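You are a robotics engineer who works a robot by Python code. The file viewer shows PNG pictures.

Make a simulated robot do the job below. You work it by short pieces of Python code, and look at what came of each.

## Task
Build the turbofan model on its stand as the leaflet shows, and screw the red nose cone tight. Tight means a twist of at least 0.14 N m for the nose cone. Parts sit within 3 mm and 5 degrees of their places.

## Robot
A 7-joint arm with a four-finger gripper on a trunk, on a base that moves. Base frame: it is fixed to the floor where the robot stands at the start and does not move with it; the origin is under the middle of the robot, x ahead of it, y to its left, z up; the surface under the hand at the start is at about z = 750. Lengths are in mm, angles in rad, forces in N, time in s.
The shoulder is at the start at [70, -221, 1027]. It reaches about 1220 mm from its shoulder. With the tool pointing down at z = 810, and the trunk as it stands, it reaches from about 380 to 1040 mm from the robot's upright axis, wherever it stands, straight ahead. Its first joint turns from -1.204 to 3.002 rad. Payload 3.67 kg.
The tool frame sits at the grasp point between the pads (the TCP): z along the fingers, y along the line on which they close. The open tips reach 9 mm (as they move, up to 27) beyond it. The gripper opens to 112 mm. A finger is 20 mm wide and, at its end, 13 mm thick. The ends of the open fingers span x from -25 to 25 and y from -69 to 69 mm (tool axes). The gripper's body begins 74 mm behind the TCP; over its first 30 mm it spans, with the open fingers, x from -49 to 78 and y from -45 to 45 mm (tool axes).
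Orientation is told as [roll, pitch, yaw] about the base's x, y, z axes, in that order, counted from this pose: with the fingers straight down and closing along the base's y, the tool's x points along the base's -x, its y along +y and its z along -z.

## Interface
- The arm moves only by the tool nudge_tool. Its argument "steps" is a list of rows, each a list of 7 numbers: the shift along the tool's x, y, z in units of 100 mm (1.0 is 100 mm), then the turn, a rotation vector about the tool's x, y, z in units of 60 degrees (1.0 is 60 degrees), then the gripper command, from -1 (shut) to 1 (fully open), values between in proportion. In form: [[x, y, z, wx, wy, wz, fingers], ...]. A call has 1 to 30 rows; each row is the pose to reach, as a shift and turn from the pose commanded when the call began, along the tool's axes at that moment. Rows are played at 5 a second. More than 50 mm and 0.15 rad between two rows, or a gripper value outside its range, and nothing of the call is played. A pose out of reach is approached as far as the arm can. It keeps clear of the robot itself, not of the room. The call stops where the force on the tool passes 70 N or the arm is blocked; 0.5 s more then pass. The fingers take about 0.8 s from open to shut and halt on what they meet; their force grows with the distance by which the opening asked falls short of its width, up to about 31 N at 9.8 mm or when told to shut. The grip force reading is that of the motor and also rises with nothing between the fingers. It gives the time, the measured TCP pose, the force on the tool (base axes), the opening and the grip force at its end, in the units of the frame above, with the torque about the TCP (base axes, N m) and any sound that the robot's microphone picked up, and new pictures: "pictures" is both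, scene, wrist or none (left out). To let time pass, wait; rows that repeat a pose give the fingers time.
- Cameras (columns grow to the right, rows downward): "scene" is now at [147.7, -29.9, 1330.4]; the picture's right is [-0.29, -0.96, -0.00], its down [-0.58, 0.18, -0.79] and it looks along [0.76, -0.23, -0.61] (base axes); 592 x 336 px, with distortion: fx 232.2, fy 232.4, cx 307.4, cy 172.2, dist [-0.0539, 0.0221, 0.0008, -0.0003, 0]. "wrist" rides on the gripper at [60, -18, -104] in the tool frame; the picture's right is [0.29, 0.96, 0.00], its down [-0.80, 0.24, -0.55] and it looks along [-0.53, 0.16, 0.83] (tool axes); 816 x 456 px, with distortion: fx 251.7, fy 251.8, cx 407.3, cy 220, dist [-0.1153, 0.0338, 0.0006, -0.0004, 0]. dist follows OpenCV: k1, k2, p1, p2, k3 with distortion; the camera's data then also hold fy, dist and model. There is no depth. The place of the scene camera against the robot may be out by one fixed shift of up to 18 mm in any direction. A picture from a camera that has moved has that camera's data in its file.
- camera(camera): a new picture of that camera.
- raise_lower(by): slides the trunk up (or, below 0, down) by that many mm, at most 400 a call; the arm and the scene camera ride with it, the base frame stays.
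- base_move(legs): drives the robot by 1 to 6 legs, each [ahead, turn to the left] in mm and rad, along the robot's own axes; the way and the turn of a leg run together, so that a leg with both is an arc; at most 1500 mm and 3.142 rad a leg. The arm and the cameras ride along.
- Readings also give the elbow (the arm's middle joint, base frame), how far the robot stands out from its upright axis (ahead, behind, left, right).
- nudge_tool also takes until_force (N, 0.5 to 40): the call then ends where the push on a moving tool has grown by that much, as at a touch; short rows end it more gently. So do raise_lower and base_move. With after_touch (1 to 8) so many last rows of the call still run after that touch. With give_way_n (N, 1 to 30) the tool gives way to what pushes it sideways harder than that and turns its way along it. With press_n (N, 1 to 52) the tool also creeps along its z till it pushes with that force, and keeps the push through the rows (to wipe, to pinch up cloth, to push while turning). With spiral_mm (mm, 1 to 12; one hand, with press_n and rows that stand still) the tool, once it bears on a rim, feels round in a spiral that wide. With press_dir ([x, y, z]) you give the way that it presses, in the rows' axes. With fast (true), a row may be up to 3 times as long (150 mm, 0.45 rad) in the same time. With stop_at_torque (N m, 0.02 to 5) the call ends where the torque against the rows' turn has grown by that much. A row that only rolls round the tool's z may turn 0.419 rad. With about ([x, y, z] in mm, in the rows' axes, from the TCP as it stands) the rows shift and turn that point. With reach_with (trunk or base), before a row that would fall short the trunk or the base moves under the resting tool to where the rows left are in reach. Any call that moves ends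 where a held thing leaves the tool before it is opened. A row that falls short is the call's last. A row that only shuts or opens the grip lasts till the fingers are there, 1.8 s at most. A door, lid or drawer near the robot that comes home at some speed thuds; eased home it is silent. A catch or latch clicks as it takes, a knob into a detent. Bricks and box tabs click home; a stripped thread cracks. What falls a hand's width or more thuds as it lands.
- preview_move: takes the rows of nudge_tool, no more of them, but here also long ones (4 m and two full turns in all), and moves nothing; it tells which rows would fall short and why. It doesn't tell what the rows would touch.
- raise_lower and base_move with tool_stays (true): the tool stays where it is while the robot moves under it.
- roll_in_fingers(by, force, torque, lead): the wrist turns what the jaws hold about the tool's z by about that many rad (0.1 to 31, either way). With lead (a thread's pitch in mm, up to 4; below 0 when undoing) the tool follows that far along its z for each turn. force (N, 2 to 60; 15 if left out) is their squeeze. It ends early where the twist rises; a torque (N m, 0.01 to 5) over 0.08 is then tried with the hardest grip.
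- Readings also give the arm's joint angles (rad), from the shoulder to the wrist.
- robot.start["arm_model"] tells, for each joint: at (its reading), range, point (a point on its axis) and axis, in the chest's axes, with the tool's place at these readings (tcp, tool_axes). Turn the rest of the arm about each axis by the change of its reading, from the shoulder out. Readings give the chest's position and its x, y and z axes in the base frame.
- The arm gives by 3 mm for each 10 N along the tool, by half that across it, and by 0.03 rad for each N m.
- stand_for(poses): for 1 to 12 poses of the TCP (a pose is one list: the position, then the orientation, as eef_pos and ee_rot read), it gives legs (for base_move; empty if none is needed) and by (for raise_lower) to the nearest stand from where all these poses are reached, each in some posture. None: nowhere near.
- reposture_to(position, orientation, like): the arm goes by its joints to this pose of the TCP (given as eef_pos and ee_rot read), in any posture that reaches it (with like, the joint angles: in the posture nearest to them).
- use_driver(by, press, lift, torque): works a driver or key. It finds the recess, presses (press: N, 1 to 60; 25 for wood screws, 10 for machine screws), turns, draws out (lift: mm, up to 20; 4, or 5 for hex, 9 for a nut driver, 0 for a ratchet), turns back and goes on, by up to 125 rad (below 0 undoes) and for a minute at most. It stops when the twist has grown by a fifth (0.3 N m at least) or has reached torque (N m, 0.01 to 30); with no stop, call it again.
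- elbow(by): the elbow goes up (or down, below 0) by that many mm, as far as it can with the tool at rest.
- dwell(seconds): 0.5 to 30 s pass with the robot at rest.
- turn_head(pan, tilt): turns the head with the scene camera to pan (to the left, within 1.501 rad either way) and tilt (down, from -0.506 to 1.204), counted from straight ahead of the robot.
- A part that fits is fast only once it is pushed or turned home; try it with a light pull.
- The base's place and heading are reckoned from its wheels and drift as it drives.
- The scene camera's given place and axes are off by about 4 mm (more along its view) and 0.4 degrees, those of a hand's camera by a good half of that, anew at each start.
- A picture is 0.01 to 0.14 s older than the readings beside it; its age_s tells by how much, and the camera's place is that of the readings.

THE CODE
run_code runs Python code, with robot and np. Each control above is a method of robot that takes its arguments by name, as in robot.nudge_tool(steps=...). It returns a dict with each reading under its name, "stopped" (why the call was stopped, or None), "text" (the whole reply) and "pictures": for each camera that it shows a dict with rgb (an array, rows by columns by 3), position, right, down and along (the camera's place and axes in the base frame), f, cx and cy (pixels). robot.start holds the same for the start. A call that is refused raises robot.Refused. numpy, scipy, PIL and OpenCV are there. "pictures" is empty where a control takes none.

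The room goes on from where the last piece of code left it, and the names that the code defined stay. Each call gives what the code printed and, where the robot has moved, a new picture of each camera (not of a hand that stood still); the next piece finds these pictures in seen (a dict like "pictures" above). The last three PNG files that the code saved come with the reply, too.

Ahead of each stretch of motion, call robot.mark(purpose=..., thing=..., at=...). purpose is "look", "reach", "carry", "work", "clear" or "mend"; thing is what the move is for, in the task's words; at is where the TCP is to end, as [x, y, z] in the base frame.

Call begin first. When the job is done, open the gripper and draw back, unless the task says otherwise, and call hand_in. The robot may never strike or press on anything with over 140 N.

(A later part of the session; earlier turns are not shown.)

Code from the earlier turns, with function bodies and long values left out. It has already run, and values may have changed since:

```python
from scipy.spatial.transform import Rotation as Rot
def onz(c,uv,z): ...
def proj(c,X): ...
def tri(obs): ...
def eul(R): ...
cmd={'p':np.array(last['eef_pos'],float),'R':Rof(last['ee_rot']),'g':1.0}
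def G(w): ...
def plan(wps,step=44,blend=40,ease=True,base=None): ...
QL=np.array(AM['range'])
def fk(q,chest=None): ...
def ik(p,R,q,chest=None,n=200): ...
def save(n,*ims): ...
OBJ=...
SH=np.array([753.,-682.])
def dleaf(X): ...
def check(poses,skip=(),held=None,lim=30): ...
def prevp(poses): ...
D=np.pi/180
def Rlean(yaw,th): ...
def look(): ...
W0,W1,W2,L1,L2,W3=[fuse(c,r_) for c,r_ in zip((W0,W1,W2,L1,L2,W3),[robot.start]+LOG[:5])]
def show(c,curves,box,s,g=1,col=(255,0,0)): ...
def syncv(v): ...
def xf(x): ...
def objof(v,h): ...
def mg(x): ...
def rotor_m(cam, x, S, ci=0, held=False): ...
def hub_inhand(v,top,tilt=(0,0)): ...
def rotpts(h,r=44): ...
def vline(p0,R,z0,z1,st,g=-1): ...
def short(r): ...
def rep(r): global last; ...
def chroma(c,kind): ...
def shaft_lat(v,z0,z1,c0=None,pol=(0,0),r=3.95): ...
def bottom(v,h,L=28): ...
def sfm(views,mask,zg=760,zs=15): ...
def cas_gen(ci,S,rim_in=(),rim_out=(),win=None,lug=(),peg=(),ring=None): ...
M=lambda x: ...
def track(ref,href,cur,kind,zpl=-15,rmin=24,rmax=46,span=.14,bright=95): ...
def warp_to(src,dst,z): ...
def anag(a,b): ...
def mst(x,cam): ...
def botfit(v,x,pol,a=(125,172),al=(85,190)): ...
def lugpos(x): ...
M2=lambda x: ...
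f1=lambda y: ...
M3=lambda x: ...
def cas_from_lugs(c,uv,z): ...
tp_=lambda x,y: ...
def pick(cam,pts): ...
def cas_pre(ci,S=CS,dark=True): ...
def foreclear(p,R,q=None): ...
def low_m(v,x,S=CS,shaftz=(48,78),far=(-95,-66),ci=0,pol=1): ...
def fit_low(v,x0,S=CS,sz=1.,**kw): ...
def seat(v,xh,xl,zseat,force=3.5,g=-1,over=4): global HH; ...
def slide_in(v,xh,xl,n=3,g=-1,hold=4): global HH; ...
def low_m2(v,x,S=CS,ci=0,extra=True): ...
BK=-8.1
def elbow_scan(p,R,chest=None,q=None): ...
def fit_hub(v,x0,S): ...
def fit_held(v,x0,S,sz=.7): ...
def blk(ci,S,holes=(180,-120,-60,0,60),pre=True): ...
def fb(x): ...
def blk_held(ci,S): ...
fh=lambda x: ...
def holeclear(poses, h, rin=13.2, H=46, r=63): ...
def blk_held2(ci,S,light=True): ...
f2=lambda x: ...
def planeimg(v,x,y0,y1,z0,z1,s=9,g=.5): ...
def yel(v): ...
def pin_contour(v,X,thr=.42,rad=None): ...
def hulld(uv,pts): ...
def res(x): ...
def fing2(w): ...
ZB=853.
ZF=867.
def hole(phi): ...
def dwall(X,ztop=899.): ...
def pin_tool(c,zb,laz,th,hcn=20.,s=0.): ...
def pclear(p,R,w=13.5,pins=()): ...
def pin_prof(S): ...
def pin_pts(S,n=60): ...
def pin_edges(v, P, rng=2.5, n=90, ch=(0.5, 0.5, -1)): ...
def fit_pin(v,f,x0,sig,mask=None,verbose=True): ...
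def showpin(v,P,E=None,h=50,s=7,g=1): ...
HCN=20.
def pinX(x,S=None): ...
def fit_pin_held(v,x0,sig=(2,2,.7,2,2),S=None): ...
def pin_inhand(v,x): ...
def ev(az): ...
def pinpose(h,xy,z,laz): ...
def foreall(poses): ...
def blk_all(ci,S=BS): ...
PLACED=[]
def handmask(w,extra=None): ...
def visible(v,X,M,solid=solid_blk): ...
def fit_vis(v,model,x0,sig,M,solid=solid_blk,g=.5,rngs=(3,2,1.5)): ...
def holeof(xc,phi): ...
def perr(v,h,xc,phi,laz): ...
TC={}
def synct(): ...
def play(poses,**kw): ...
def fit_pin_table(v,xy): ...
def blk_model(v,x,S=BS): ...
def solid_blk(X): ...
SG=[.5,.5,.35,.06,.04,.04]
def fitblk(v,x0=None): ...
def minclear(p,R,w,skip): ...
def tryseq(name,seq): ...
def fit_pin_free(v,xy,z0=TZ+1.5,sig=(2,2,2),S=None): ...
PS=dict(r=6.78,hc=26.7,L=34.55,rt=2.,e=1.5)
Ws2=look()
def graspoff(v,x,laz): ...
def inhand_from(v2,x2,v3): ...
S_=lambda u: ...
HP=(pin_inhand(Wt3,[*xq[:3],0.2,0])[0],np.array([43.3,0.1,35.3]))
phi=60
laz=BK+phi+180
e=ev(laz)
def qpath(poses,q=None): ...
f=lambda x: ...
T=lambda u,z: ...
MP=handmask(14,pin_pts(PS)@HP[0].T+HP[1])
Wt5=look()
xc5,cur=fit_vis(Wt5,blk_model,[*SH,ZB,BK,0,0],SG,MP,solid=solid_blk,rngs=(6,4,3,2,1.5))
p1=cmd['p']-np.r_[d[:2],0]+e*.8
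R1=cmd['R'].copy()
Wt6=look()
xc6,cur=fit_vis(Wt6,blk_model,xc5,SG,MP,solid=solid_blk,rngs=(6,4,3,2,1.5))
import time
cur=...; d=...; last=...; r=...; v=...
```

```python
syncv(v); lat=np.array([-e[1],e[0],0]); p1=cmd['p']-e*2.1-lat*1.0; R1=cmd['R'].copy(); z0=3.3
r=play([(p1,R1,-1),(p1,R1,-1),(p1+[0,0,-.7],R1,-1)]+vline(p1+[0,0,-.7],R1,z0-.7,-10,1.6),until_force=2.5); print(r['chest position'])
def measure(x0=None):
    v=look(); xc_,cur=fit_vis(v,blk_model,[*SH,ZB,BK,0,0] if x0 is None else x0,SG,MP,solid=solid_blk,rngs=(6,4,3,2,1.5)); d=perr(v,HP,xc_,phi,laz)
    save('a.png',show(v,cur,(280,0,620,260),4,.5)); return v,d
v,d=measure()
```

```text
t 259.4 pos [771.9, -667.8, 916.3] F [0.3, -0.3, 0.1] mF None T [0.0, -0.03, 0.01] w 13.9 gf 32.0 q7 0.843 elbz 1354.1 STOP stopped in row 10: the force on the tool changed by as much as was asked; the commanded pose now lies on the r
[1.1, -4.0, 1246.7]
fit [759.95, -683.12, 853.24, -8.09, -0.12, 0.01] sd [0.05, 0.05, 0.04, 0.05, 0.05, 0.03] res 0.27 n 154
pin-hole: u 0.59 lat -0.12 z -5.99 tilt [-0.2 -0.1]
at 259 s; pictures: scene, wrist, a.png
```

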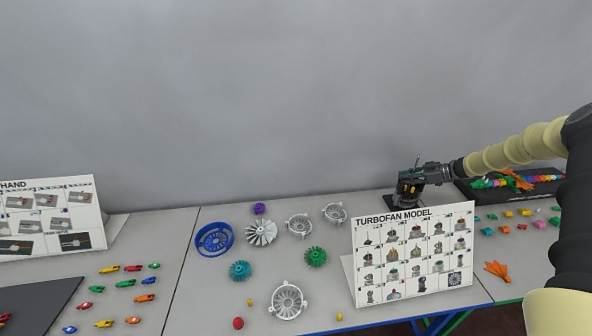

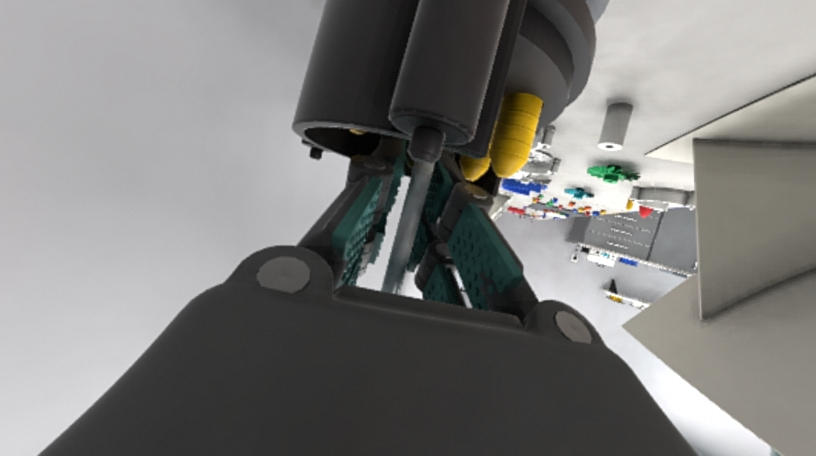

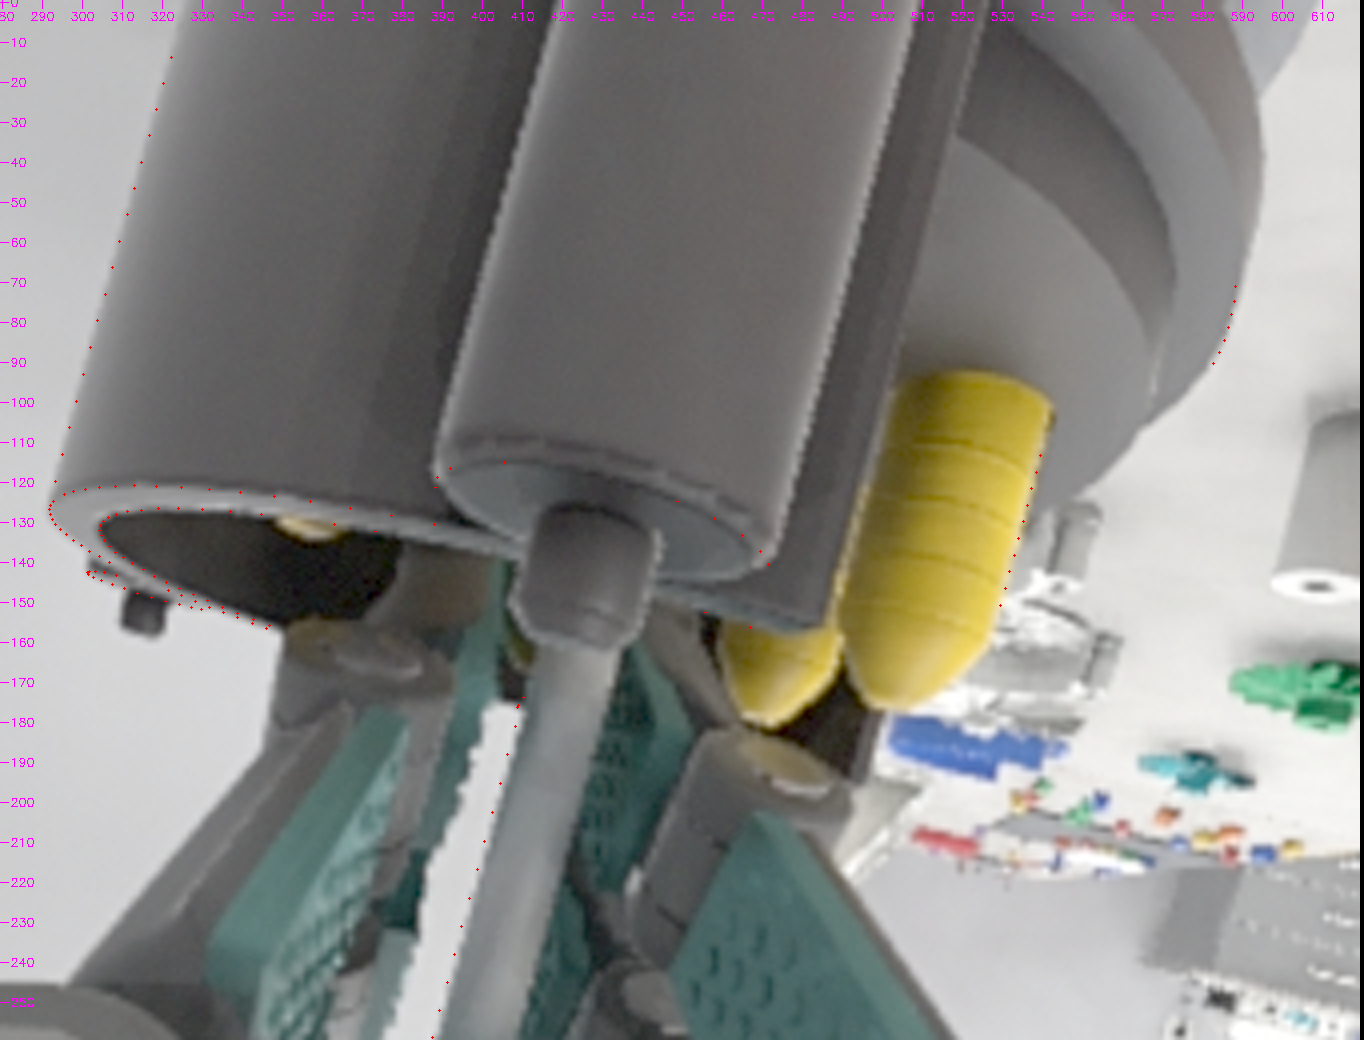

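```python
PLACED.append(60); syncv(v); p0,R0_=cmd['p'].copy(),cmd['R'].copy()
def showq(Q,k=3): print(np.array2string(np.vstack([Q[::k],Q[-1:]]),precision=2,suppress_small=True,floatmode='fixed',max_line_width=150)); print('max dq',abs(np.diff(Q[:,:7],axis=0)).max(0).round(2),'min fore',Q[:,8].min().round())
x,im=fit_pin_free(Ws2,OBJ['p2'],751); OBJ['p2']=(520.6,42.7,7,35)
print('cone tip',tri([(Ws2,(148,73)),(W0,proj(W0,(470,83,785)))])[0], [onz(Ws2,(148,73),z).round() for z in(784,788,792)])
KP='p2'; LA=140.; THA=60.
pg,Rg=pin_tool(OBJ[KP],751,LA,THA,HCN,s=-.7); ppre=pg+[0,0,38]+ev(LA)*4
for thv in(62,72):
    wps=[(p0+[0,0,192],R0_,G(26),25),(np.array([765,-450,1100.]),Rlean((205-180)*D,thv*D),G(26),100),(np.array([700,-140,1010.]),Rlean((160-180)*D,(thv+60)/2*D),G(24),100),(ppre+[22,-22,44],Rg,G(24),30),(ppre,Rg,G(24),0)]
    poses=plan(wps,step=44); check(poses[1:],lim=50); prevp(poses+[(pg,Rg,1)]); showq(qpath(poses+[(pg,Rg,1)]))
```

```text
pin [521.01, 43.05, 751.08] sd [0.11, 0.23, 0.08] res 0.13 90
cone tip [472.9  81.1 788.9] [array([481.,  47., 784.]), array([477.,  73., 788.]), array([473.,  99., 792.])]
clear: {'leaf': (9, 12.7), 'shaft': (-1, 0.0), 'stack': (43, 0.0), 'whiteL': (45, 24.0), 'cone': (45, 24.0), 'p2': (26, 24.0)} wrist-shoulder 466 847 rows 25
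every row is in reach
[[   2.13    0.97   -0.04    1.24   -2.38    1.07    0.86    0.00   95.35 1370.63]
 [   2.41    0.92   -0.20    1.32   -2.44    1.09    1.00    0.01  182.10 1453.50]
 [   2.65    0.88   -0.25    1.67   -2.30    0.70    0.97    0.11  173.52 1515.68]
 [   2.64    1.29    0.23    2.02   -2.08   -0.17    0.66    0.01  137.92 1361.72]
 [   2.09    1.22    0.80    2.25   -2.81   -0.79    1.55    0.00  100.20 1324.69]
 [   1.89    0.85    0.93    2.32   -2.79   -1.40    1.97    0.06  115.19 1340.79]
 [   1.71    0.52    1.05    2.28   -2.61   -1.84    2.27    0.01  136.09 1293.22]
 [   1.68    0.19    0.97    2.21   -2.31   -2.00    2.68    0.02  174.45 1283.14]
 [   1.61   -0.08    0.90    2.09   -2.09   -2.01    2.96    0.05  214.35 1245.96]
 [   1.55   -0.11    0.84    2.02   -2.13   -1.98    2.99    0.00  197.54 1209.88]]
max dq [0.3 0.3 0.4 0.2 0.4 0.4 0.4] min fore 90.0
clear: {'leaf': (11, 12.7), 'shaft': (-1, 0.0), 'stack': (43, 0.0), 'whiteL': (45, 24.0), 'cone': (45, 24.0), 'p2': (26, 24.0)} wrist-shoulder 462 847 rows 25
would fall short: row 14, 15, 16, 17, 18, 19, 20, 21, 22, 23, 24, 25, 26, 27 (row 14: joint 3, 5 at its end (1 is at the shoulder); short by 12.0 mm and 0.035 rad; another posture of the arm reaches the last pose; with reach_with the robot looks for a place from which the rows are in reach)
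[[   2.13    0.97   -0.04    1.24   -2.38    1.07    0.86    0.00   95.35 1370.63]
 [   2.41    0.92   -0.20    1.32   -2.44    1.09    1.00    0.01  182.10 1453.50]
 [   2.66    0.95   -0.22    1.67   -2.28    0.70    0.91    0.15  157.89 1494.31]
 [   2.30    1.46    0.63    2.03   -2.37   -0.16    0.80    0.07  105.51 1277.03]
 [   0.68    1.24    2.33    2.27   -2.86   -0.88    1.16    0.09   72.74 1113.15]
 [   2.14    0.61    0.56    2.33   -2.86   -1.37    2.35    0.07  113.64 1455.88]
 [   1.92    0.34    0.79    2.28   -2.51   -1.74    2.53    0.01  183.71 1395.20]
 [   1.72    0.15    0.93    2.21   -2.28   -1.98    2.73    0.01  190.94 1301.05]
 [   1.61   -0.08    0.90    2.09   -2.09   -2.01    2.96    0.05  214.35 1245.96]
 [   1.55   -0.11    0.84    2.02   -2.13   -1.98    2.99    0.00  197.54 1209.88]]
max dq [1.7 0.3 2.  0.2 0.5 0.4 1.1] min fore 71.0
at 259 s; pictures: scene, wrist
```

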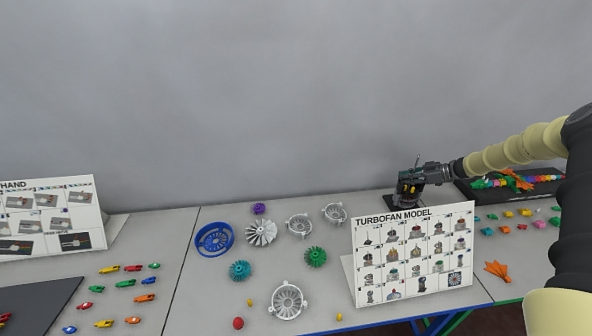

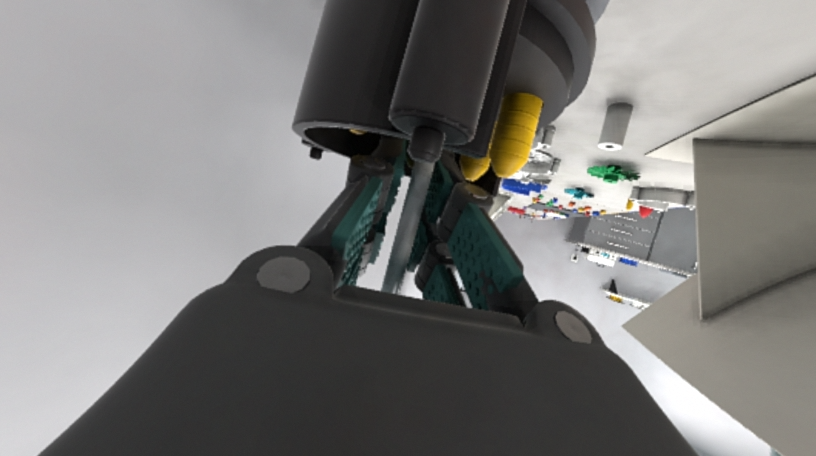

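```python
def manifold(p,R,q,n=40,st=.15):
    q=ik(p,R,q)[0]; out=[]
    for sgn in(1,-1):
        qq=q.copy(); prev=None; o=[]
        for k in range(n):
            a,Ra,pts,ax=fk(qq); J=np.r_[np.cross(ax,a-pts).T/300,ax.T]; nv=np.linalg.svd(J)[2][-1]
            if prev is None: nv*=sgn*np.sign(nv[0])
            else: nv*=np.sign(nv@prev)
            prev=nv; q2=qq+st*nv
            if (q2<QL[:,0]).any() or (q2>QL[:,1]).any(): break
            qq,er,pts=ik(p,R,q2); o.append(np.r_[qq,dleaf(np.linspace(pts[3],pts[5],40)).min()-43,pts[3]])
        out=o[::-1]+out if sgn<0 else o
    return np.array(out)
pA_,RA_=pin_tool(hole(0),ZF-8,172,60,HCN)
M=manifold(pA_,RA_,np.array([2.2,1.,0.,1.7,0.5,.5,-1.7]),st=.25); print(np.array2string(M[::2],precision=2,suppress_small=True,floatmode='fixed',max_line_width=150))
M=manifold(pA_,RA_,np.array([2.2,1.,0.,1.7,-2.4,.5,1.]),st=.25); print(np.array2string(M[::2],precision=2,suppress_small=True,floatmode='fixed',max_line_width=150))
```

```text
[[   0.40    1.42    2.43    1.71    0.49    0.42   -2.09  -19.10  135.80 -735.91 1165.44]
 [   0.71    1.46    2.07    1.71    0.41    0.40   -1.96  -14.62  144.25 -738.00 1189.24]
 [   1.04    1.47    1.71    1.71    0.36    0.38   -1.86  -11.63  150.94 -738.61 1206.04]
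 [   1.37    1.47    1.35    1.71    0.30    0.37   -1.77   -9.11  157.51 -738.53 1221.22]
 [   1.69    1.45    0.99    1.71    0.23    0.36   -1.65   -6.22  165.59 -737.67 1238.39]
 [   1.99    1.41    0.65    1.71    0.11    0.35   -1.48   -2.13  178.00 -735.07 1262.22]
 [   2.26    1.28    0.24    1.71   -0.18    0.36   -1.04    7.56  213.70 -721.34 1318.58]
 [   2.32    1.15    0.06    1.71   -0.41    0.40   -0.67   14.99  251.94 -699.51 1364.99]
 [   2.31    0.98   -0.10    1.71   -0.61    0.49   -0.29   22.55  306.79 -659.08 1413.69]
 [   2.25    0.76   -0.26    1.71   -0.72    0.64    0.07   29.28  381.67 -589.75 1452.51]
 [   2.14    0.51   -0.45    1.71   -0.72    0.83    0.39   33.75  465.18 -493.14 1457.98]
 [   1.98    0.27   -0.65    1.71   -0.66    1.02    0.67   35.97  536.58 -387.03 1416.61]
 [   1.78    0.07   -0.89    1.71   -0.54    1.19    0.95   36.54  580.70 -292.14 1333.59]
 [   1.56   -0.07   -1.14    1.71   -0.39    1.32    1.22   35.06  591.90 -223.33 1224.86]
 [   1.31   -0.14   -1.41    1.71   -0.22    1.41    1.49   15.63  572.01 -187.19 1107.66]
 [   1.06   -0.15   -1.69    1.71   -0.05    1.44    1.76  -45.00  525.82 -184.78  995.16]
 [   0.81   -0.08   -1.96    1.71    0.14    1.43    2.03  -45.98  458.06 -215.69  897.66]
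 [   0.58    0.05   -2.22    1.71    0.32    1.37    2.31  -45.01  374.43 -278.81  826.28]
 [   0.38    0.24   -2.45    1.71    0.48    1.25    2.59  -45.83  284.31 -369.37  793.51]]
[[   0.36    1.41    2.48    1.71   -2.64   -0.43    1.03  -19.98  134.21 -735.30 1160.50]
 [   0.67    1.45    2.12    1.71   -2.72   -0.40    1.16  -15.15  143.12 -737.81 1186.21]
 [   0.99    1.47    1.76    1.71   -2.78   -0.39    1.26  -11.97  149.96 -738.57 1203.65]
 [   1.32    1.47    1.40    1.71   -2.83   -0.37    1.36   -9.46  156.46 -738.58 1218.84]]
at 259 s; pictures: none, as the robot has not moved
```

```python
OBJ['cone']=(472.5,81.5,16,40); OBJ['p2']=(520.9,43,7,35)
pg,Rg=pin_tool(OBJ[KP],751,LA,THA,HCN,s=-.7); ppre=pg+[0,0,38]+ev(LA)*4
up=[(p0+[0,0,z],R0_,G(w)) for z,w in((8,16.5),(22,18),(48,26),(82,26),(118,26),(150,26))]
for thv in(42,):
    wps=[(p0+[0,0,200],R0_,G(26),22),(np.array([775,-410,1125.]),Rlean((206-180)*D,thv*D),G(26),100),(np.array([720,-120,1040.]),Rlean((165-180)*D,(thv+60)/2*D),G(24),100),(ppre+[22,-22,48],Rg,G(24),30),(ppre,Rg,G(24),0)]
    poses=up+plan(wps,step=40,base=dict(p=up[-1][0],R=R0_,g=G(26)),ease=False)[:-1]+[(ppre+[0,0,12],Rg,G(24)),(ppre,Rg,G(24))]
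    check(poses[2:],lim=50); prevp(poses+[(pg,Rg,1)]); Q=qpath(poses+[(pg,Rg,1)]); showq(Q)
print(minclear(pg,Rg,24,(KP,)))
q0=Q[-1,:7]
pA_,RA_=pin_tool(hole(0),1015,172,THA,HCN)
for thv,lv in((35,185),(25,190),(25,175),(15,185)):
    wps=[(pg+[0,0,70],Rg,-1,40),(np.array([700,-150,1050.]),Rlean((160-180)*D,(thv+60)/2*D),-1,120),(np.array([790,-420,1110.]),Rlean((lv-180)*D,thv*D),-1,100),(pA_+[0,10,52],RA_,-1,22),(pA_,RA_,-1,0)]
    ps=plan(wps,step=44,base=dict(p=pg,R=Rg,g=-1)); Q=qpath(ps+vline(pA_,RA_,1015,859,40),q0); print(thv,lv,len(ps),Q[-1].round(2).tolist(),abs(np.diff(Q[:,:7],axis=0)).max().round(2))
```

```text
clear: {'shaft': (8, 0.0), 'stack': (25, 0.0), 'whiteL': (45, 28.0), 'cone': (40, 28.0), 'p2': (26, 28.0)} wrist-shoulder 494 850 rows 29
every row is in reach
[[   2.09    0.97   -0.02    1.23   -2.37    1.07    0.85    0.03   86.07 1359.92]
 [   2.27    0.95   -0.12    1.29   -2.42    1.07    0.92    0.01  133.90 1410.86]
 [   2.48    0.89   -0.24    1.34   -2.45    1.10    1.04    0.01  210.82 1477.48]
 [   2.64    0.72   -0.29    1.68   -2.33    0.70    1.11    0.02  219.85 1566.20]
 [   2.68    0.58   -0.18    1.92   -2.14    0.30    1.18    0.03  228.16 1617.62]
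 [   2.56    0.86    0.32    2.12   -2.18   -0.45    1.30    0.01  195.84 1516.84]
 [   2.27    0.75    0.64    2.24   -2.42   -0.95    1.85    0.07  167.37 1480.48]
 [   2.09    0.47    0.79    2.26   -2.37   -1.36    2.27    0.03  209.02 1460.02]
 [   1.91    0.22    0.87    2.25   -2.26   -1.69    2.60    0.01  229.76 1397.82]
 [   1.72    0.01    0.92    2.16   -2.10   -1.95    2.88    0.01  229.18 1302.60]
 [   1.60   -0.10    0.89    2.07   -2.08   -2.00    2.98    0.12  216.30 1237.92]
 [   1.55   -0.11    0.84    2.02   -2.12   -1.97    2.99    0.00  200.90 1212.50]]
max dq [0.1 0.1 0.2 0.1 0.1 0.3 0.2] min fore 86.0
('cone', 11, 22)
35 185 24 [1.48, 1.46, 1.23, 1.71, -2.86, -0.37, 1.4, 0.15, -8.09, 1226.33] 0.73
25 190 24 [1.48, 1.46, 1.22, 1.71, -2.86, -0.37, 1.4, 0.25, -7.94, 1226.68] 0.64
25 175 24 [1.48, 1.46, 1.23, 1.71, -2.86, -0.37, 1.4, 0.24, -7.96, 1226.64] 0.63
15 185 24 [1.48, 1.46, 1.23, 1.71, -2.86, -0.37, 1.4, 0.18, -8.04, 1226.45] 0.56
at 259 s; pictures: scene, wrist
```

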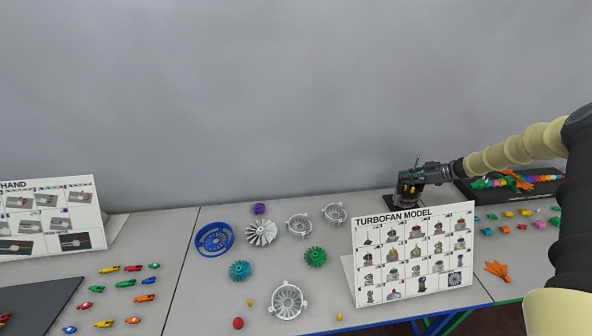

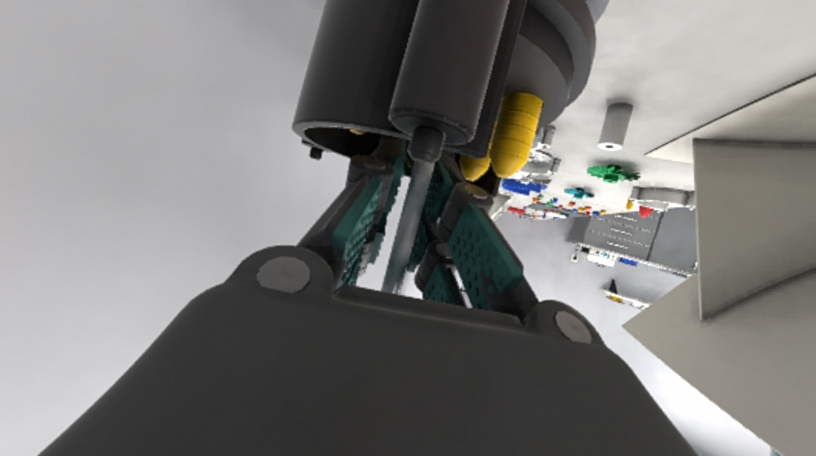

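```python
robot.mark(purpose='clear',thing='yellow pin',at=[float(x) for x in up[-1][0]])
TC.update(p=cmd['p'].copy(),R=cmd['R'].copy())
r=play([(p0,R0_,G(16.8))])
robot.mark(purpose='reach',thing='yellow pin',at=[float(x) for x in pg])
poses2=poses[:-2]+[(ppre+[0,0,20],Rg,G(24)),(ppre+[0,0,8],Rg,G(24))]; print(len(poses2))
r=play(poses2); print(r['joint angles'],r['chest position'])
Wu=look(); print(Wu['tp']-ppre)
xp,im=fit_pin_free(Wu,OBJ[KP]); save('a.png',im)
```

```text
t 260.0 pos [771.7, -668.0, 916.4] F [-0.2, -0.8, 0.0] mF [-0.15, -0.1, 0.22] T [0.01, 0.0, 0.0] w 16.7 gf 0.1 q7 0.845 elbz 1354.1 
31
t 267.1 pos [511.5, 49.2, 865.0] F [0.0, -0.5, -0.9] mF None T [-0.01, -0.03, -0.03] w 24.5 gf 0.1 q7 3.014 elbz 1282.5 
t 267.8 pos [510.3, 47.9, 851.7] F [-0.1, 0.5, 0.0] mF None T [0.02, 0.01, 0.04] w 24.5 gf 0.1 q7 3.016 elbz 1268.4 
[1.665, -0.126, 0.86, 2.094, -2.032, -1.946, 3.016] [0.4, 0.2, 1243.7]
[-0.3 -3.2  8.7]
pin [522.42, 42.24, 749.85] sd [0.21, 0.13, 0.17] res 0.12 90
at 268 s; pictures: scene, wrist, a.png
```

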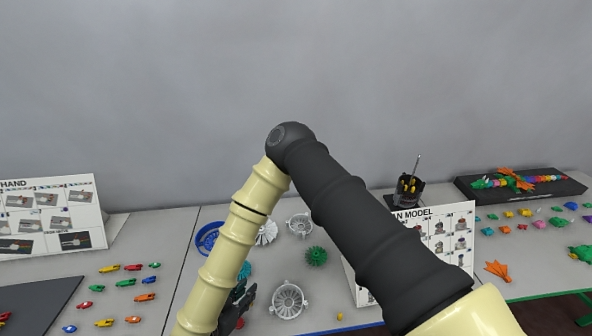

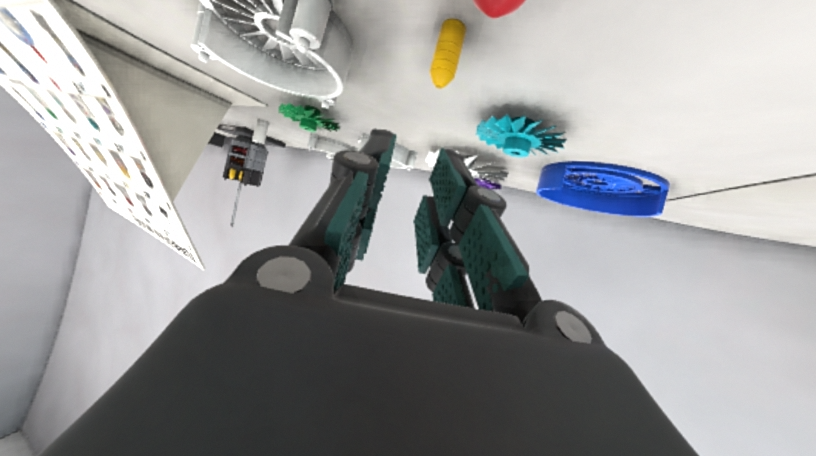

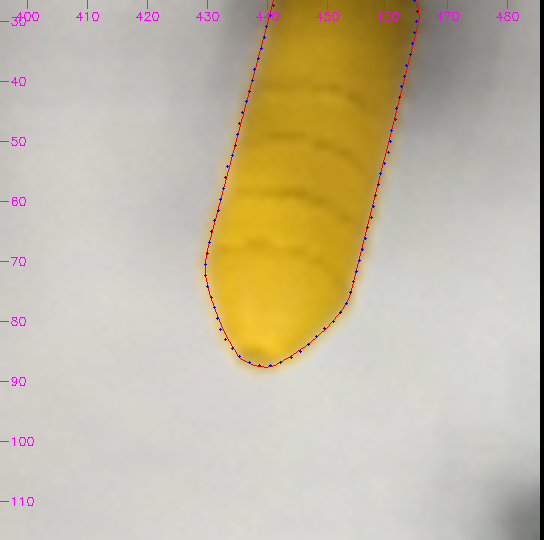

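```python
X,er=tri([(Ws2,(148,73)),(Wu,(494,17))]); print('cone tip',X,er)
syncv(Wu); TC.update(p=cmd['p'].copy(),R=cmd['R'].copy()); pg,Rg=pin_tool(xp[:2],xp[2],LA,THA,HCN,s=-.9); print(pg-cmd['p'],minclear(pg,Rg,24,(KP,)))
ps=[(pg+[0,0,32],Rg,G(23)),(pg+[0,0,15],Rg,G(23)),(pg+[0,0,4],Rg,G(23)),(pg,Rg,G(23))]; prevp(ps)
if X[2]<795:
    r=play(ps); Wu2=look(); xp2,im=fit_pin_free(Wu2,xp,xp[2]); save('a.png',im); d=graspoff(Wu2,xp2,LA); print(eul(Wu2['tR'])/D)
```

```text
cone tip [475.5  83.8 789.6] [array([-0.2, -0.3]), array([-0. ,  0.2])]
[  5.1  -0.3 -47.8] ('cone', 10, 21)
every row is in reach
t 269.0 pos [514.8, 48.6, 805.8] F [0.0, -1.0, -0.3] mF None T [-0.02, 0.02, -0.04] w 22.3 gf 0.0 q7 3.011 elbz 1229.8 
pin [523.07, 40.88, 749.92] sd [0.53, 0.35, 0.13] res 0.13 61
corner-pin: u 2.15 lat -0.29 height 20.87
[ -0.3 -59.8 -39.7]
at 269 s; pictures: scene, wrist, a.png
```

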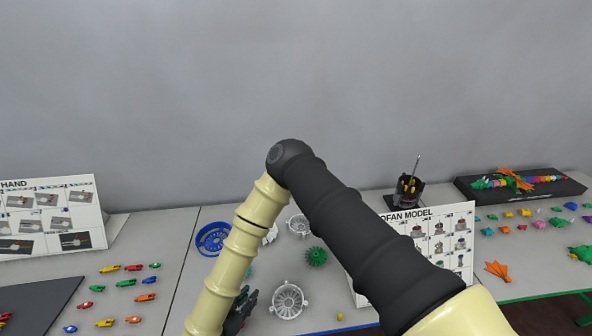

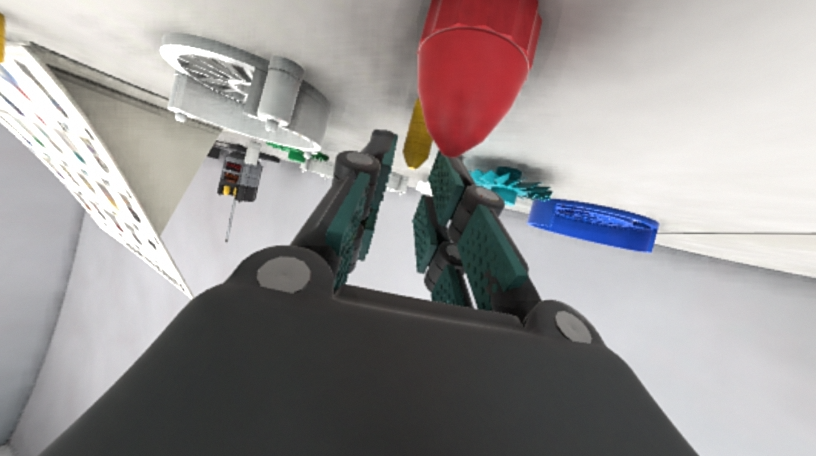

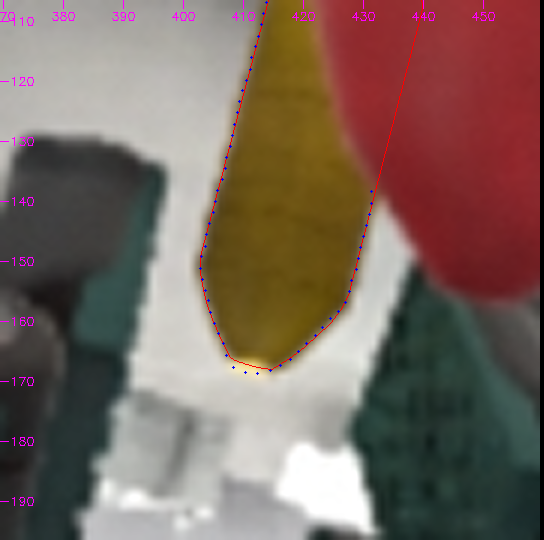

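```python
e_=ev(LA); syncv(Wu2); p1=cmd['p']-e_*2.4+np.array([-e_[1],e_[0],0])*.2+[0,0,-.7]
r=play([(p1,cmd['R'],G(23)),(p1,cmd['R'],G(23)),(p1,cmd['R'],-1)]); OBJ.pop(KP)
Wu3=look(); graspoff(Wu3,(xp+xp2)/2,LA)
# joint-space return, predicted
qa=np.array(last['joint angles'])
HP=(Rlean(0,THA*D).T@xf([0,0,0,0,0,0])[0],np.array([43.0,0.1,36.2]))
phi=0; laz=BK+180; e=ev(laz)
pT,RT=pinpose(HP,hole(0),1075,laz)
qT=ik(pT,RT,np.array([2.5,.6,-.35,1.75,-.75,.65,.25]))[0]; print(qT.round(2))
for name,(pv,Rv) in dict(a=(p1+[0,0,110],cmd['R']),b=(np.array([640,-90,1020.]),cmd['R']),c=(np.array([740,-250,1090.]),Rlean(-20*D,50*D))).items():
    Q=qpath(plan([(p1+[0,0,70],cmd['R'],-1,40),(pv,Rv,-1,0)])); q0=Q[-1,:7]
    ps=[(*fk(q0+(qT-q0)*u)[:2],-1) for u in np.linspace(0,1,13)]; print(name,q0.round(2)); check(ps,lim=150); print([ (tuple(p.round().astype(int).tolist()),round(np.degrees(np.arccos(-R[2,2])))) for p,R,g in ps[::2]])
```

```text
t 270.0 pos [515.7, 47.7, 804.1] F [0.4, -1.1, 1.1] mF [-0.06, -0.17, 0.06] T [0.04, 0.03, 0.03] w 13.9 gf 31.3 q7 3.007 elbz 1230.3 
corner-pin: u -1.06 lat -0.33 height 19.85
[ 2.7  0.6 -0.5  1.8 -0.9  0.4  0.3]
a [ 1.7 -0.1  0.9  2.2 -2.  -2.   3. ]
clear: {'leaf': (28, 6.7), 'table': (78, 3.0), 'wall': (68, 12.0), 'shaft': (48, 11.7), 'stack': (116, 10.3), 'green': (48, 3.7), 'teal': (106, 1.0), 'fan': (147, 2.7), 'whiteL': (56, 2.0), 'whiteM': (81, 4.7), 'whiteR': (90, 6.3), 'cone': (84, 1.0), 'sleeve': (109, 7.3)} wrist-shoulder 539 680 rows 13
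[((516, 47, 915), 60), ((577, -74, 872), 51), ((624, -191, 862), 40), ((673, -292, 882), 25), ((732, -396, 933), 16), ((781, -526, 1020), 34), ((780, -688, 1130), 60)]
b [ 2.   0.3  0.9  2.2 -2.1 -1.8  2.6]
clear: {'leaf': (17, 5.3), 'wall': (68, 12.0), 'shaft': (48, 11.3), 'stack': (120, 10.3), 'green': (125, 4.0), 'whiteM': (138, 4.0), 'whiteR': (133, 6.0), 'sleeve': (132, 7.0)} wrist-shoulder 506 680 rows 13
[((640, -90, 1020), 60), ((657, -180, 966), 46), ((669, -263, 938), 32), ((693, -337, 938), 18), ((735, -423, 968), 19), ((775, -538, 1034), 37), ((780, -688, 1130), 60)]
c [ 2.3  0.7  0.6  2.2 -2.3 -1.2  2. ]
clear: {'leaf': (50, 3.0), 'wall': (68, 12.0), 'shaft': (45, 11.3), 'stack': (123, 10.0)} wrist-shoulder 510 680 rows 13
[((740, -250, 1090), 50), ((729, -297, 1028), 35), ((722, -343, 994), 25), ((729, -397, 987), 24), ((751, -468, 1006), 31), ((775, -565, 1053), 44), ((780, -688, 1130), 60)]
at 270 s; pictures: scene, wrist
```

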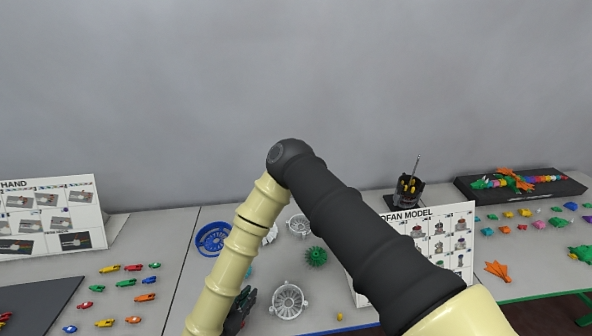

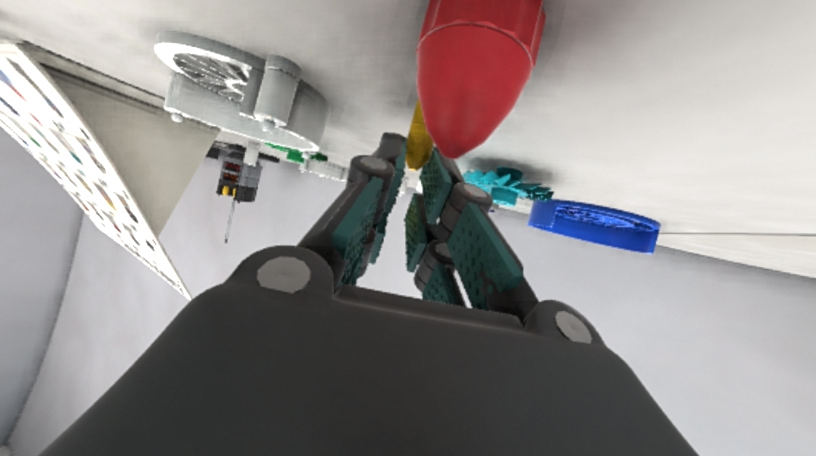

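```python
p0,R0_=cmd['p'].copy(),cmd['R'].copy(); qa=np.array(last['joint angles'])
pA,RA=pinpose(HP,hole(0),1018,laz)
def mk(v1,v2,v3):
    W=lambda v:(np.array(v[:3],float),Rlean((v[3]-180)*D,v[4]*D),-1,90)
    return plan([(p0+[0,0,70],R0_,-1,40),W(v1),W(v2),W(v3),(pA+[0,8,52],RA,-1,22),(pA,RA,-1,0)],step=42)
res_=[]
for l2,t2 in((190,20),(205,25),(215,35),(200,40)):
    for l3,t3,z3 in((185,45,1110),(195,50,1110),(205,55,1110),(200,65,1110),(190,35,1100)):
        ps=mk((690,-130,1020,160,45),(770,-380,1080,l2,t2),(790,-560,z3,l3,t3)); Q=qpath(ps+vline(pA,RA,1018,859,40),qa)
        print(l2,t2,l3,t3,len(ps),Q[-1,[4,5,6,8,9]].round(2).tolist(),abs(np.diff(Q[:,:7],axis=0)).max().round(2))
```

```text
190 20 185 45 25 [-2.86, -0.36, 1.41, -7.11, 1228.93] 0.65
190 20 195 50 25 [-2.86, -0.36, 1.41, -7.13, 1228.89] 0.63
190 20 205 55 26 [-2.86, -0.36, 1.41, -7.16, 1228.82] 0.61
190 20 200 65 26 [-2.86, -0.36, 1.41, -7.15, 1228.84] 0.62
190 20 190 35 26 [-2.86, -0.36, 1.41, -7.12, 1228.92] 0.64
205 25 185 45 25 [-2.86, -0.36, 1.41, -7.07, 1229.03] 0.69
205 25 195 50 25 [-2.86, -0.36, 1.41, -7.08, 1229.0] 0.68
205 25 205 55 26 [-2.86, -0.36, 1.41, -7.1, 1228.95] 0.66
205 25 200 65 26 [-2.86, -0.36, 1.41, -7.1, 1228.95] 0.66
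205 25 190 35 26 [-2.86, -0.36, 1.41, -7.07, 1229.03] 0.69
215 35 185 45 25 [-2.86, -0.36, 1.41, -7.05, 1229.08] 0.72
215 35 195 50 26 [-2.86, -0.36, 1.41, -7.06, 1229.06] 0.71
215 35 205 55 27 [-2.86, -0.36, 1.41, -7.06, 1229.06] 0.71
215 35 200 65 26 [-2.86, -0.36, 1.41, -7.06, 1229.05] 0.71
215 35 190 35 26 [-2.86, -0.36, 1.41, -7.05, 1229.08] 0.72
200 40 185 45 25 [-2.86, -0.36, 1.41, -7.05, 1229.07] 0.72
200 40 195 50 25 [-2.86, -0.36, 1.41, -7.05, 1229.07] 0.71
200 40 205 55 26 [-2.86, -0.36, 1.41, -7.06, 1229.06] 0.71
200 40 200 65 25 [-2.86, -0.36, 1.41, -7.06, 1229.06] 0.71
200 40 190 35 26 [-2.86, -0.36, 1.41, -7.05, 1229.08] 0.72
at 270 s; pictures: none, as the robot has not moved
```

```python
pV,RV=np.array([765,-420,1125.]),Rlean(0*D,22*D)
ps=plan([(p0+[0,0,70],R0_,-1,40),(np.array([680,-130,1030.]),Rlean(-22*D,44*D),-1,120),(pV,RV,-1,0)],step=44)
check(ps,lim=60); prevp(ps); Q=qpath(ps,qa); showq(Q); q0=Q[-1,:7]
pT,RT=pinpose(HP,hole(0),1075,laz)
for seed in([2.5,.6,-.35,1.75,-.75,.65,.25],[2.6,.4,-.6,1.8,-.85,.7,.5],[2.5,.25,-.7,1.8,-.8,.85,.6]):
    qT=ik(pT,RT,np.array(seed))[0]; print('qT',qT.round(2).tolist(),fk(qT)[2][3])
    js=[(*fk(q0+(qT-q0)*u)[:2],-1) for u in np.linspace(0,1,13)]; check(js,lim=150); print([(tuple(p.round().astype(int).tolist()),round(np.degrees(np.arccos(-R[2,2])))) for p,R,g in js[::2]])
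    Qd=qpath(vline(pT,RT,1075,859,30),qT); print(Qd[-1].round(2).tolist())
```

```text
clear: {'table': (45, 0.0), 'whiteL': (47, 0.0), 'cone': (29, 0.0)} wrist-shoulder 480 648 rows 17
every row is in reach
[[   1.62   -0.12    0.84    2.06   -2.08   -1.94    3.00    0.01  226.74 1244.90]
 [   1.82    0.08    0.89    2.22   -2.12   -1.81    2.81    0.01  241.49 1353.11]
 [   2.02    0.37    0.85    2.29   -2.21   -1.52    2.47    0.02  226.92 1436.97]
 [   2.19    0.67    0.77    2.26   -2.16   -1.20    2.01    0.04  201.44 1470.60]
 [   2.35    0.90    0.67    2.13   -1.89   -0.99    1.41    0.06  214.00 1463.95]
 [   2.42    1.03    0.64    1.92   -1.53   -1.00    0.78    0.01  282.01 1441.01]
 [   2.42    1.04    0.64    1.88   -1.49   -1.02    0.71    0.00  289.20 1437.82]]
max dq [0.1 0.1 0.1 0.1 0.1 0.1 0.2] min fore 197.0
qT [2.66, 0.61, -0.45, 1.8, -0.91, 0.42, 0.34] [ 295.  -532.6 1599.1]
clear: {'leaf': (133, 8.3), 'wall': (65, 11.0), 'shaft': (47, 11.0), 'stack': (129, 9.0)} wrist-shoulder 648 680 rows 13
[((765, -420, 1125), 22), ((776, -417, 1084), 24), ((784, -434, 1055), 28), ((792, -472, 1042), 34), ((796, -530, 1048), 41), ((794, -604, 1076), 49), ((780, -688, 1130), 60)]
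[2.22, 0.68, -0.33, 1.7, -0.74, 0.7, 0.19, 0.0, 31.46, 1458.66]
qT [2.55, 0.44, -0.57, 1.8, -0.98, 0.59, 0.59] [ 355.8 -460.9 1611.1]
clear: {'leaf': (117, 8.0), 'wall': (67, 11.0), 'shaft': (35, 11.0), 'stack': (99, 9.0)} wrist-shoulder 648 680 rows 13
[((765, -420, 1125), 22), ((777, -412, 1068), 24), ((784, -430, 1027), 27), ((789, -473, 1007), 32), ((792, -536, 1014), 39), ((790, -611, 1054), 48), ((780, -688, 1130), 60)]
[2.15, 0.53, -0.44, 1.7, -0.73, 0.82, 0.37, 0.0, 33.85, 1458.41]
qT [2.45, 0.31, -0.67, 1.8, -0.98, 0.73, 0.75] [ 405.5 -402.  1602.7]
clear: {'leaf': (104, 7.7), 'wall': (69, 12.0), 'shaft': (23, 11.0), 'stack': (71, 9.0)} wrist-shoulder 648 680 rows 13
[((765, -420, 1125), 22), ((776, -409, 1053), 23), ((780, -428, 1000), 26), ((782, -476, 974), 30), ((783, -544, 983), 38), ((784, -620, 1035), 48), ((780, -688, 1130), 60)]
[2.08, 0.41, -0.53, 1.7, -0.71, 0.91, 0.51, 0.0, 35.13, 1446.34]
at 270 s; pictures: scene, wrist
```

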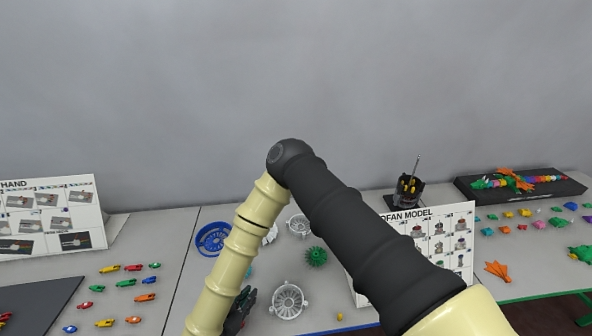

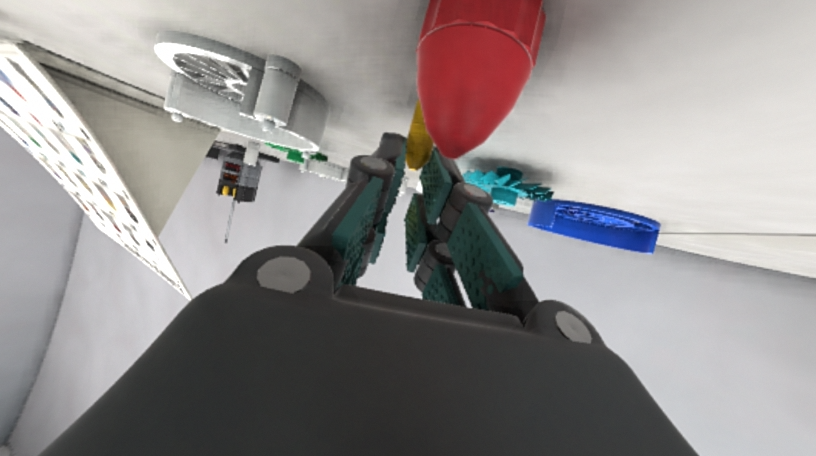

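```python
pV,RV=np.array([775,-420,1045.]),Rlean(-2*D,30*D)
ps=plan([(p0+[0,0,70],R0_,-1,40),(np.array([680,-130,990.]),Rlean(-22*D,46*D),-1,120),(pV,RV,-1,0)],step=44); hp=pin_pts(PS,12)@HP[0].T+HP[1]
check(ps,held=hp,lim=60); prevp(ps); Q=qpath(ps,qa); showq(Q,5); q0=Q[-1,:7]
pT,RT=pinpose(HP,hole(0),1090,laz)
for seed in([2.6,.75,-.25,1.8,-.8,.4,.1],[2.5,.6,-.35,1.75,-.75,.65,.25]):
    qT=ik(pT,RT,np.array(seed))[0]; print('qT',qT.round(2).tolist(),fk(qT)[2][3])
    js=[(*fk(q0+(qT-q0)*u)[:2],-1) for u in np.linspace(0,1,13)]; check(js,held=hp,lim=150); print([(tuple(p.round().astype(int).tolist()),round(np.degrees(np.arccos(-R[2,2])))) for p,R,g in js[::2]])
    Qd=qpath(vline(pT,RT,1090,859,30),qT); print(Qd[-1].round(2).tolist())
```

```text
clear: {'leaf': (39, 10.3), 'table': (25, 0.0), 'whiteL': (47, 0.0), 'cone': (30, 0.0)} wrist-shoulder 486 624 rows 16
every row is in reach
[[   1.62   -0.12    0.84    2.06   -2.07   -1.94    3.00    0.01  227.39 1245.86]
 [   1.95    0.28    0.82    2.27   -2.25   -1.58    2.59    0.01  216.03 1410.63]
 [   2.24    0.75    0.61    2.21   -2.25   -1.00    1.89    0.04  136.72 1465.80]
 [   2.45    0.93    0.38    1.95   -1.74   -0.67    1.00    0.00  201.99 1469.99]
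 [   2.45    0.93    0.38    1.95   -1.74   -0.67    1.00    0.00  201.99 1469.99]]
max dq [0.1 0.1 0.1 0.1 0.1 0.1 0.2] min fore 137.0
qT [2.74, 0.72, -0.39, 1.8, -0.79, 0.29, 0.11] [ 250.2 -573.9 1585.6]
clear: {'leaf': (118, 3.0), 'wall': (68, 11.0), 'shaft': (47, 11.3), 'stack': (130, 8.7)} wrist-shoulder 624 680 rows 13
[((775, -420, 1045), 30), ((772, -434, 1034), 30), ((774, -459, 1035), 33), ((780, -497, 1046), 38), ((786, -548, 1067), 44), ((788, -612, 1100), 51), ((780, -688, 1145), 60)]
[2.27, 0.8, -0.24, 1.7, -0.71, 0.6, 0.01, 0.0, 28.52, 1446.76]
qT [2.68, 0.61, -0.45, 1.8, -0.93, 0.39, 0.35] [ 284.8 -532.6 1605.4]
clear: {'leaf': (113, 4.0), 'wall': (68, 11.0), 'shaft': (42, 11.3), 'stack': (115, 8.7)} wrist-shoulder 624 680 rows 13
[((775, -420, 1045), 30), ((773, -434, 1028), 30), ((775, -460, 1022), 32), ((779, -499, 1030), 37), ((785, -551, 1052), 43), ((787, -615, 1090), 51), ((780, -688, 1145), 60)]
[2.22, 0.68, -0.33, 1.7, -0.74, 0.7, 0.19, 0.0, 31.47, 1458.68]
at 270 s; pictures: scene, wrist
```

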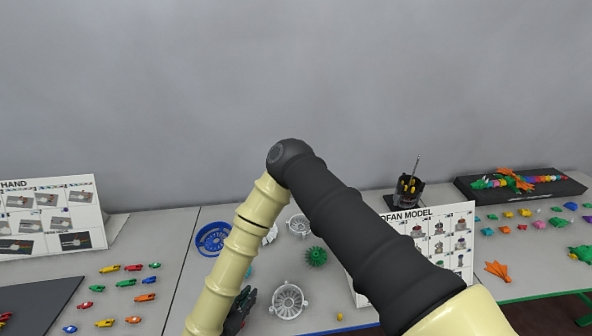

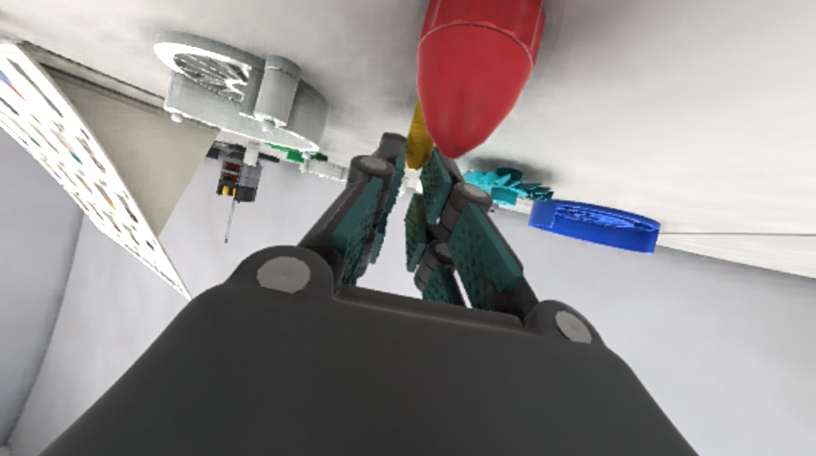

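```python
robot.mark(purpose='carry',thing='yellow pin',at=[float(x) for x in pinpose(HP,hole(0),ZF-8,laz)[0]])
r=play(ps); print(r['joint angles'])
Wu4=look()
h0=pin_inhand(Wu3,[*(xp+xp2)/2,0,0]); h0=(h0[0],np.array([h0[1][0],0,h0[1][2]])); print(h0[1])
def fit_pin_tool(v,h0,sig=(1,.5,1,.7,.7)):
    f=lambda x:(pin_pts(PS)@(h0[0]@Rot.from_rotvec([x[3]*D,x[4]*D,0]).as_matrix()).T+x[:3])@v['tR'].T+v['tp']
    x,E=fit_pin(v,f,[*h0[1],0,0],sig); save('a.png',showpin(v,f(x),E,50,7)); return x
x=fit_pin_tool(Wu4,h0)
q0=np.array(r['joint angles']); qT=ik(pT,RT,np.array([2.6,.7,-.3,1.8,-.8,.4,.15]))[0]; print(qT.round(2))
js=[(*fk(q0+(qT-q0)*u)[:2],-1) for u in np.linspace(0,1,13)]; check(js,held=hp,lim=150); print([(tuple(p.round().astype(int).tolist()),round(np.degrees(np.arccos(-R[2,2])))) for p,R,g in js[::2]])
```

```text
t 274.0 pos [774.1, -421.6, 1044.8] F [-0.1, -0.2, 1.3] mF None T [0.01, 0.01, -0.05] w 13.9 gf 30.9 q7 1.0 elbz 1472.9 
[2.449, 0.929, 0.375, 1.946, -1.733, -0.67, 1.0]
[42.7  0.  35.1]
pin [43.54, 0.11, 34.29, -0.09, -0.42] sd [0.11, 0.06, 0.31, 0.2, 0.81] res 0.14 87
[ 2.7  0.7 -0.4  1.8 -0.8  0.3  0.2]
clear: {'leaf': (117, 3.0), 'wall': (68, 11.0), 'shaft': (46, 11.3), 'stack': (127, 8.7)} wrist-shoulder 624 680 rows 13
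[((774, -419, 1045), 30), ((772, -434, 1033), 30), ((774, -460, 1033), 33), ((780, -498, 1043), 37), ((786, -549, 1065), 44), ((788, -613, 1099), 51), ((780, -688, 1145), 60)]
at 274 s; pictures: scene, wrist, a.png
```

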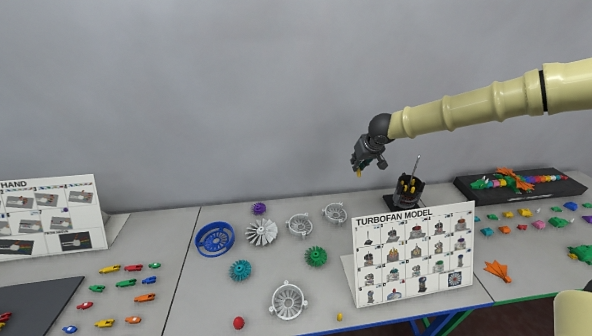

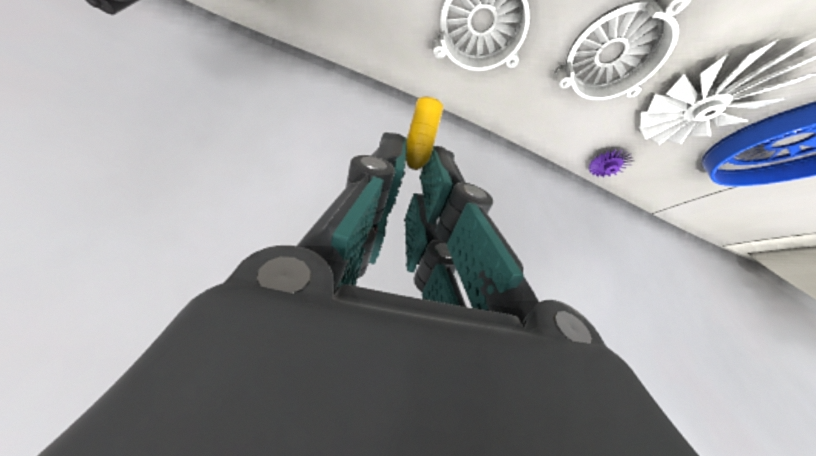

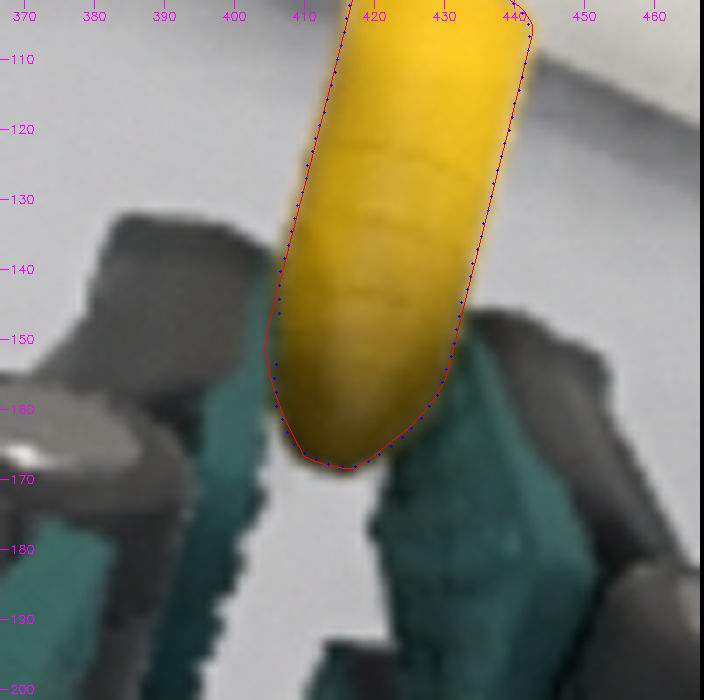

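```python
HP=(h0[0],np.array([43.4,0.1,34.8]))
pT,RT=pinpose(HP,hole(0),1088,laz)
r=robot.reposture_to(position=[float(x) for x in pT],orientation=[float(x) for x in eul(RT)],like=[float(x) for x in qT]); rep(r); print(r['joint angles'],r['elbow'],r['chest position'])
cmd['p'],cmd['R']=pT.copy(),RT.copy(); TC.update(p=pT.copy(),R=RT.copy())
Wu5=look(); print(objof(Wu5,HP).round(2),hole(0))
Qd=qpath(vline(pT,RT,1088,859,30)); print(Qd[-1].round(2).tolist())
```

```text
Traceback (most recent call last):
  File "code169", line 3, in <module>
    r=robot.reposture_to(position=[float(x) for x in pT],orientation=[float(x) for x in eul(RT)],like=[float(x) for x in qT]); rep(r); print(r['joint angles'],r['elbow'],r['chest position'])
Refused: it found no way there; nothing moved
at 274 s; pictures: scene, wrist
```

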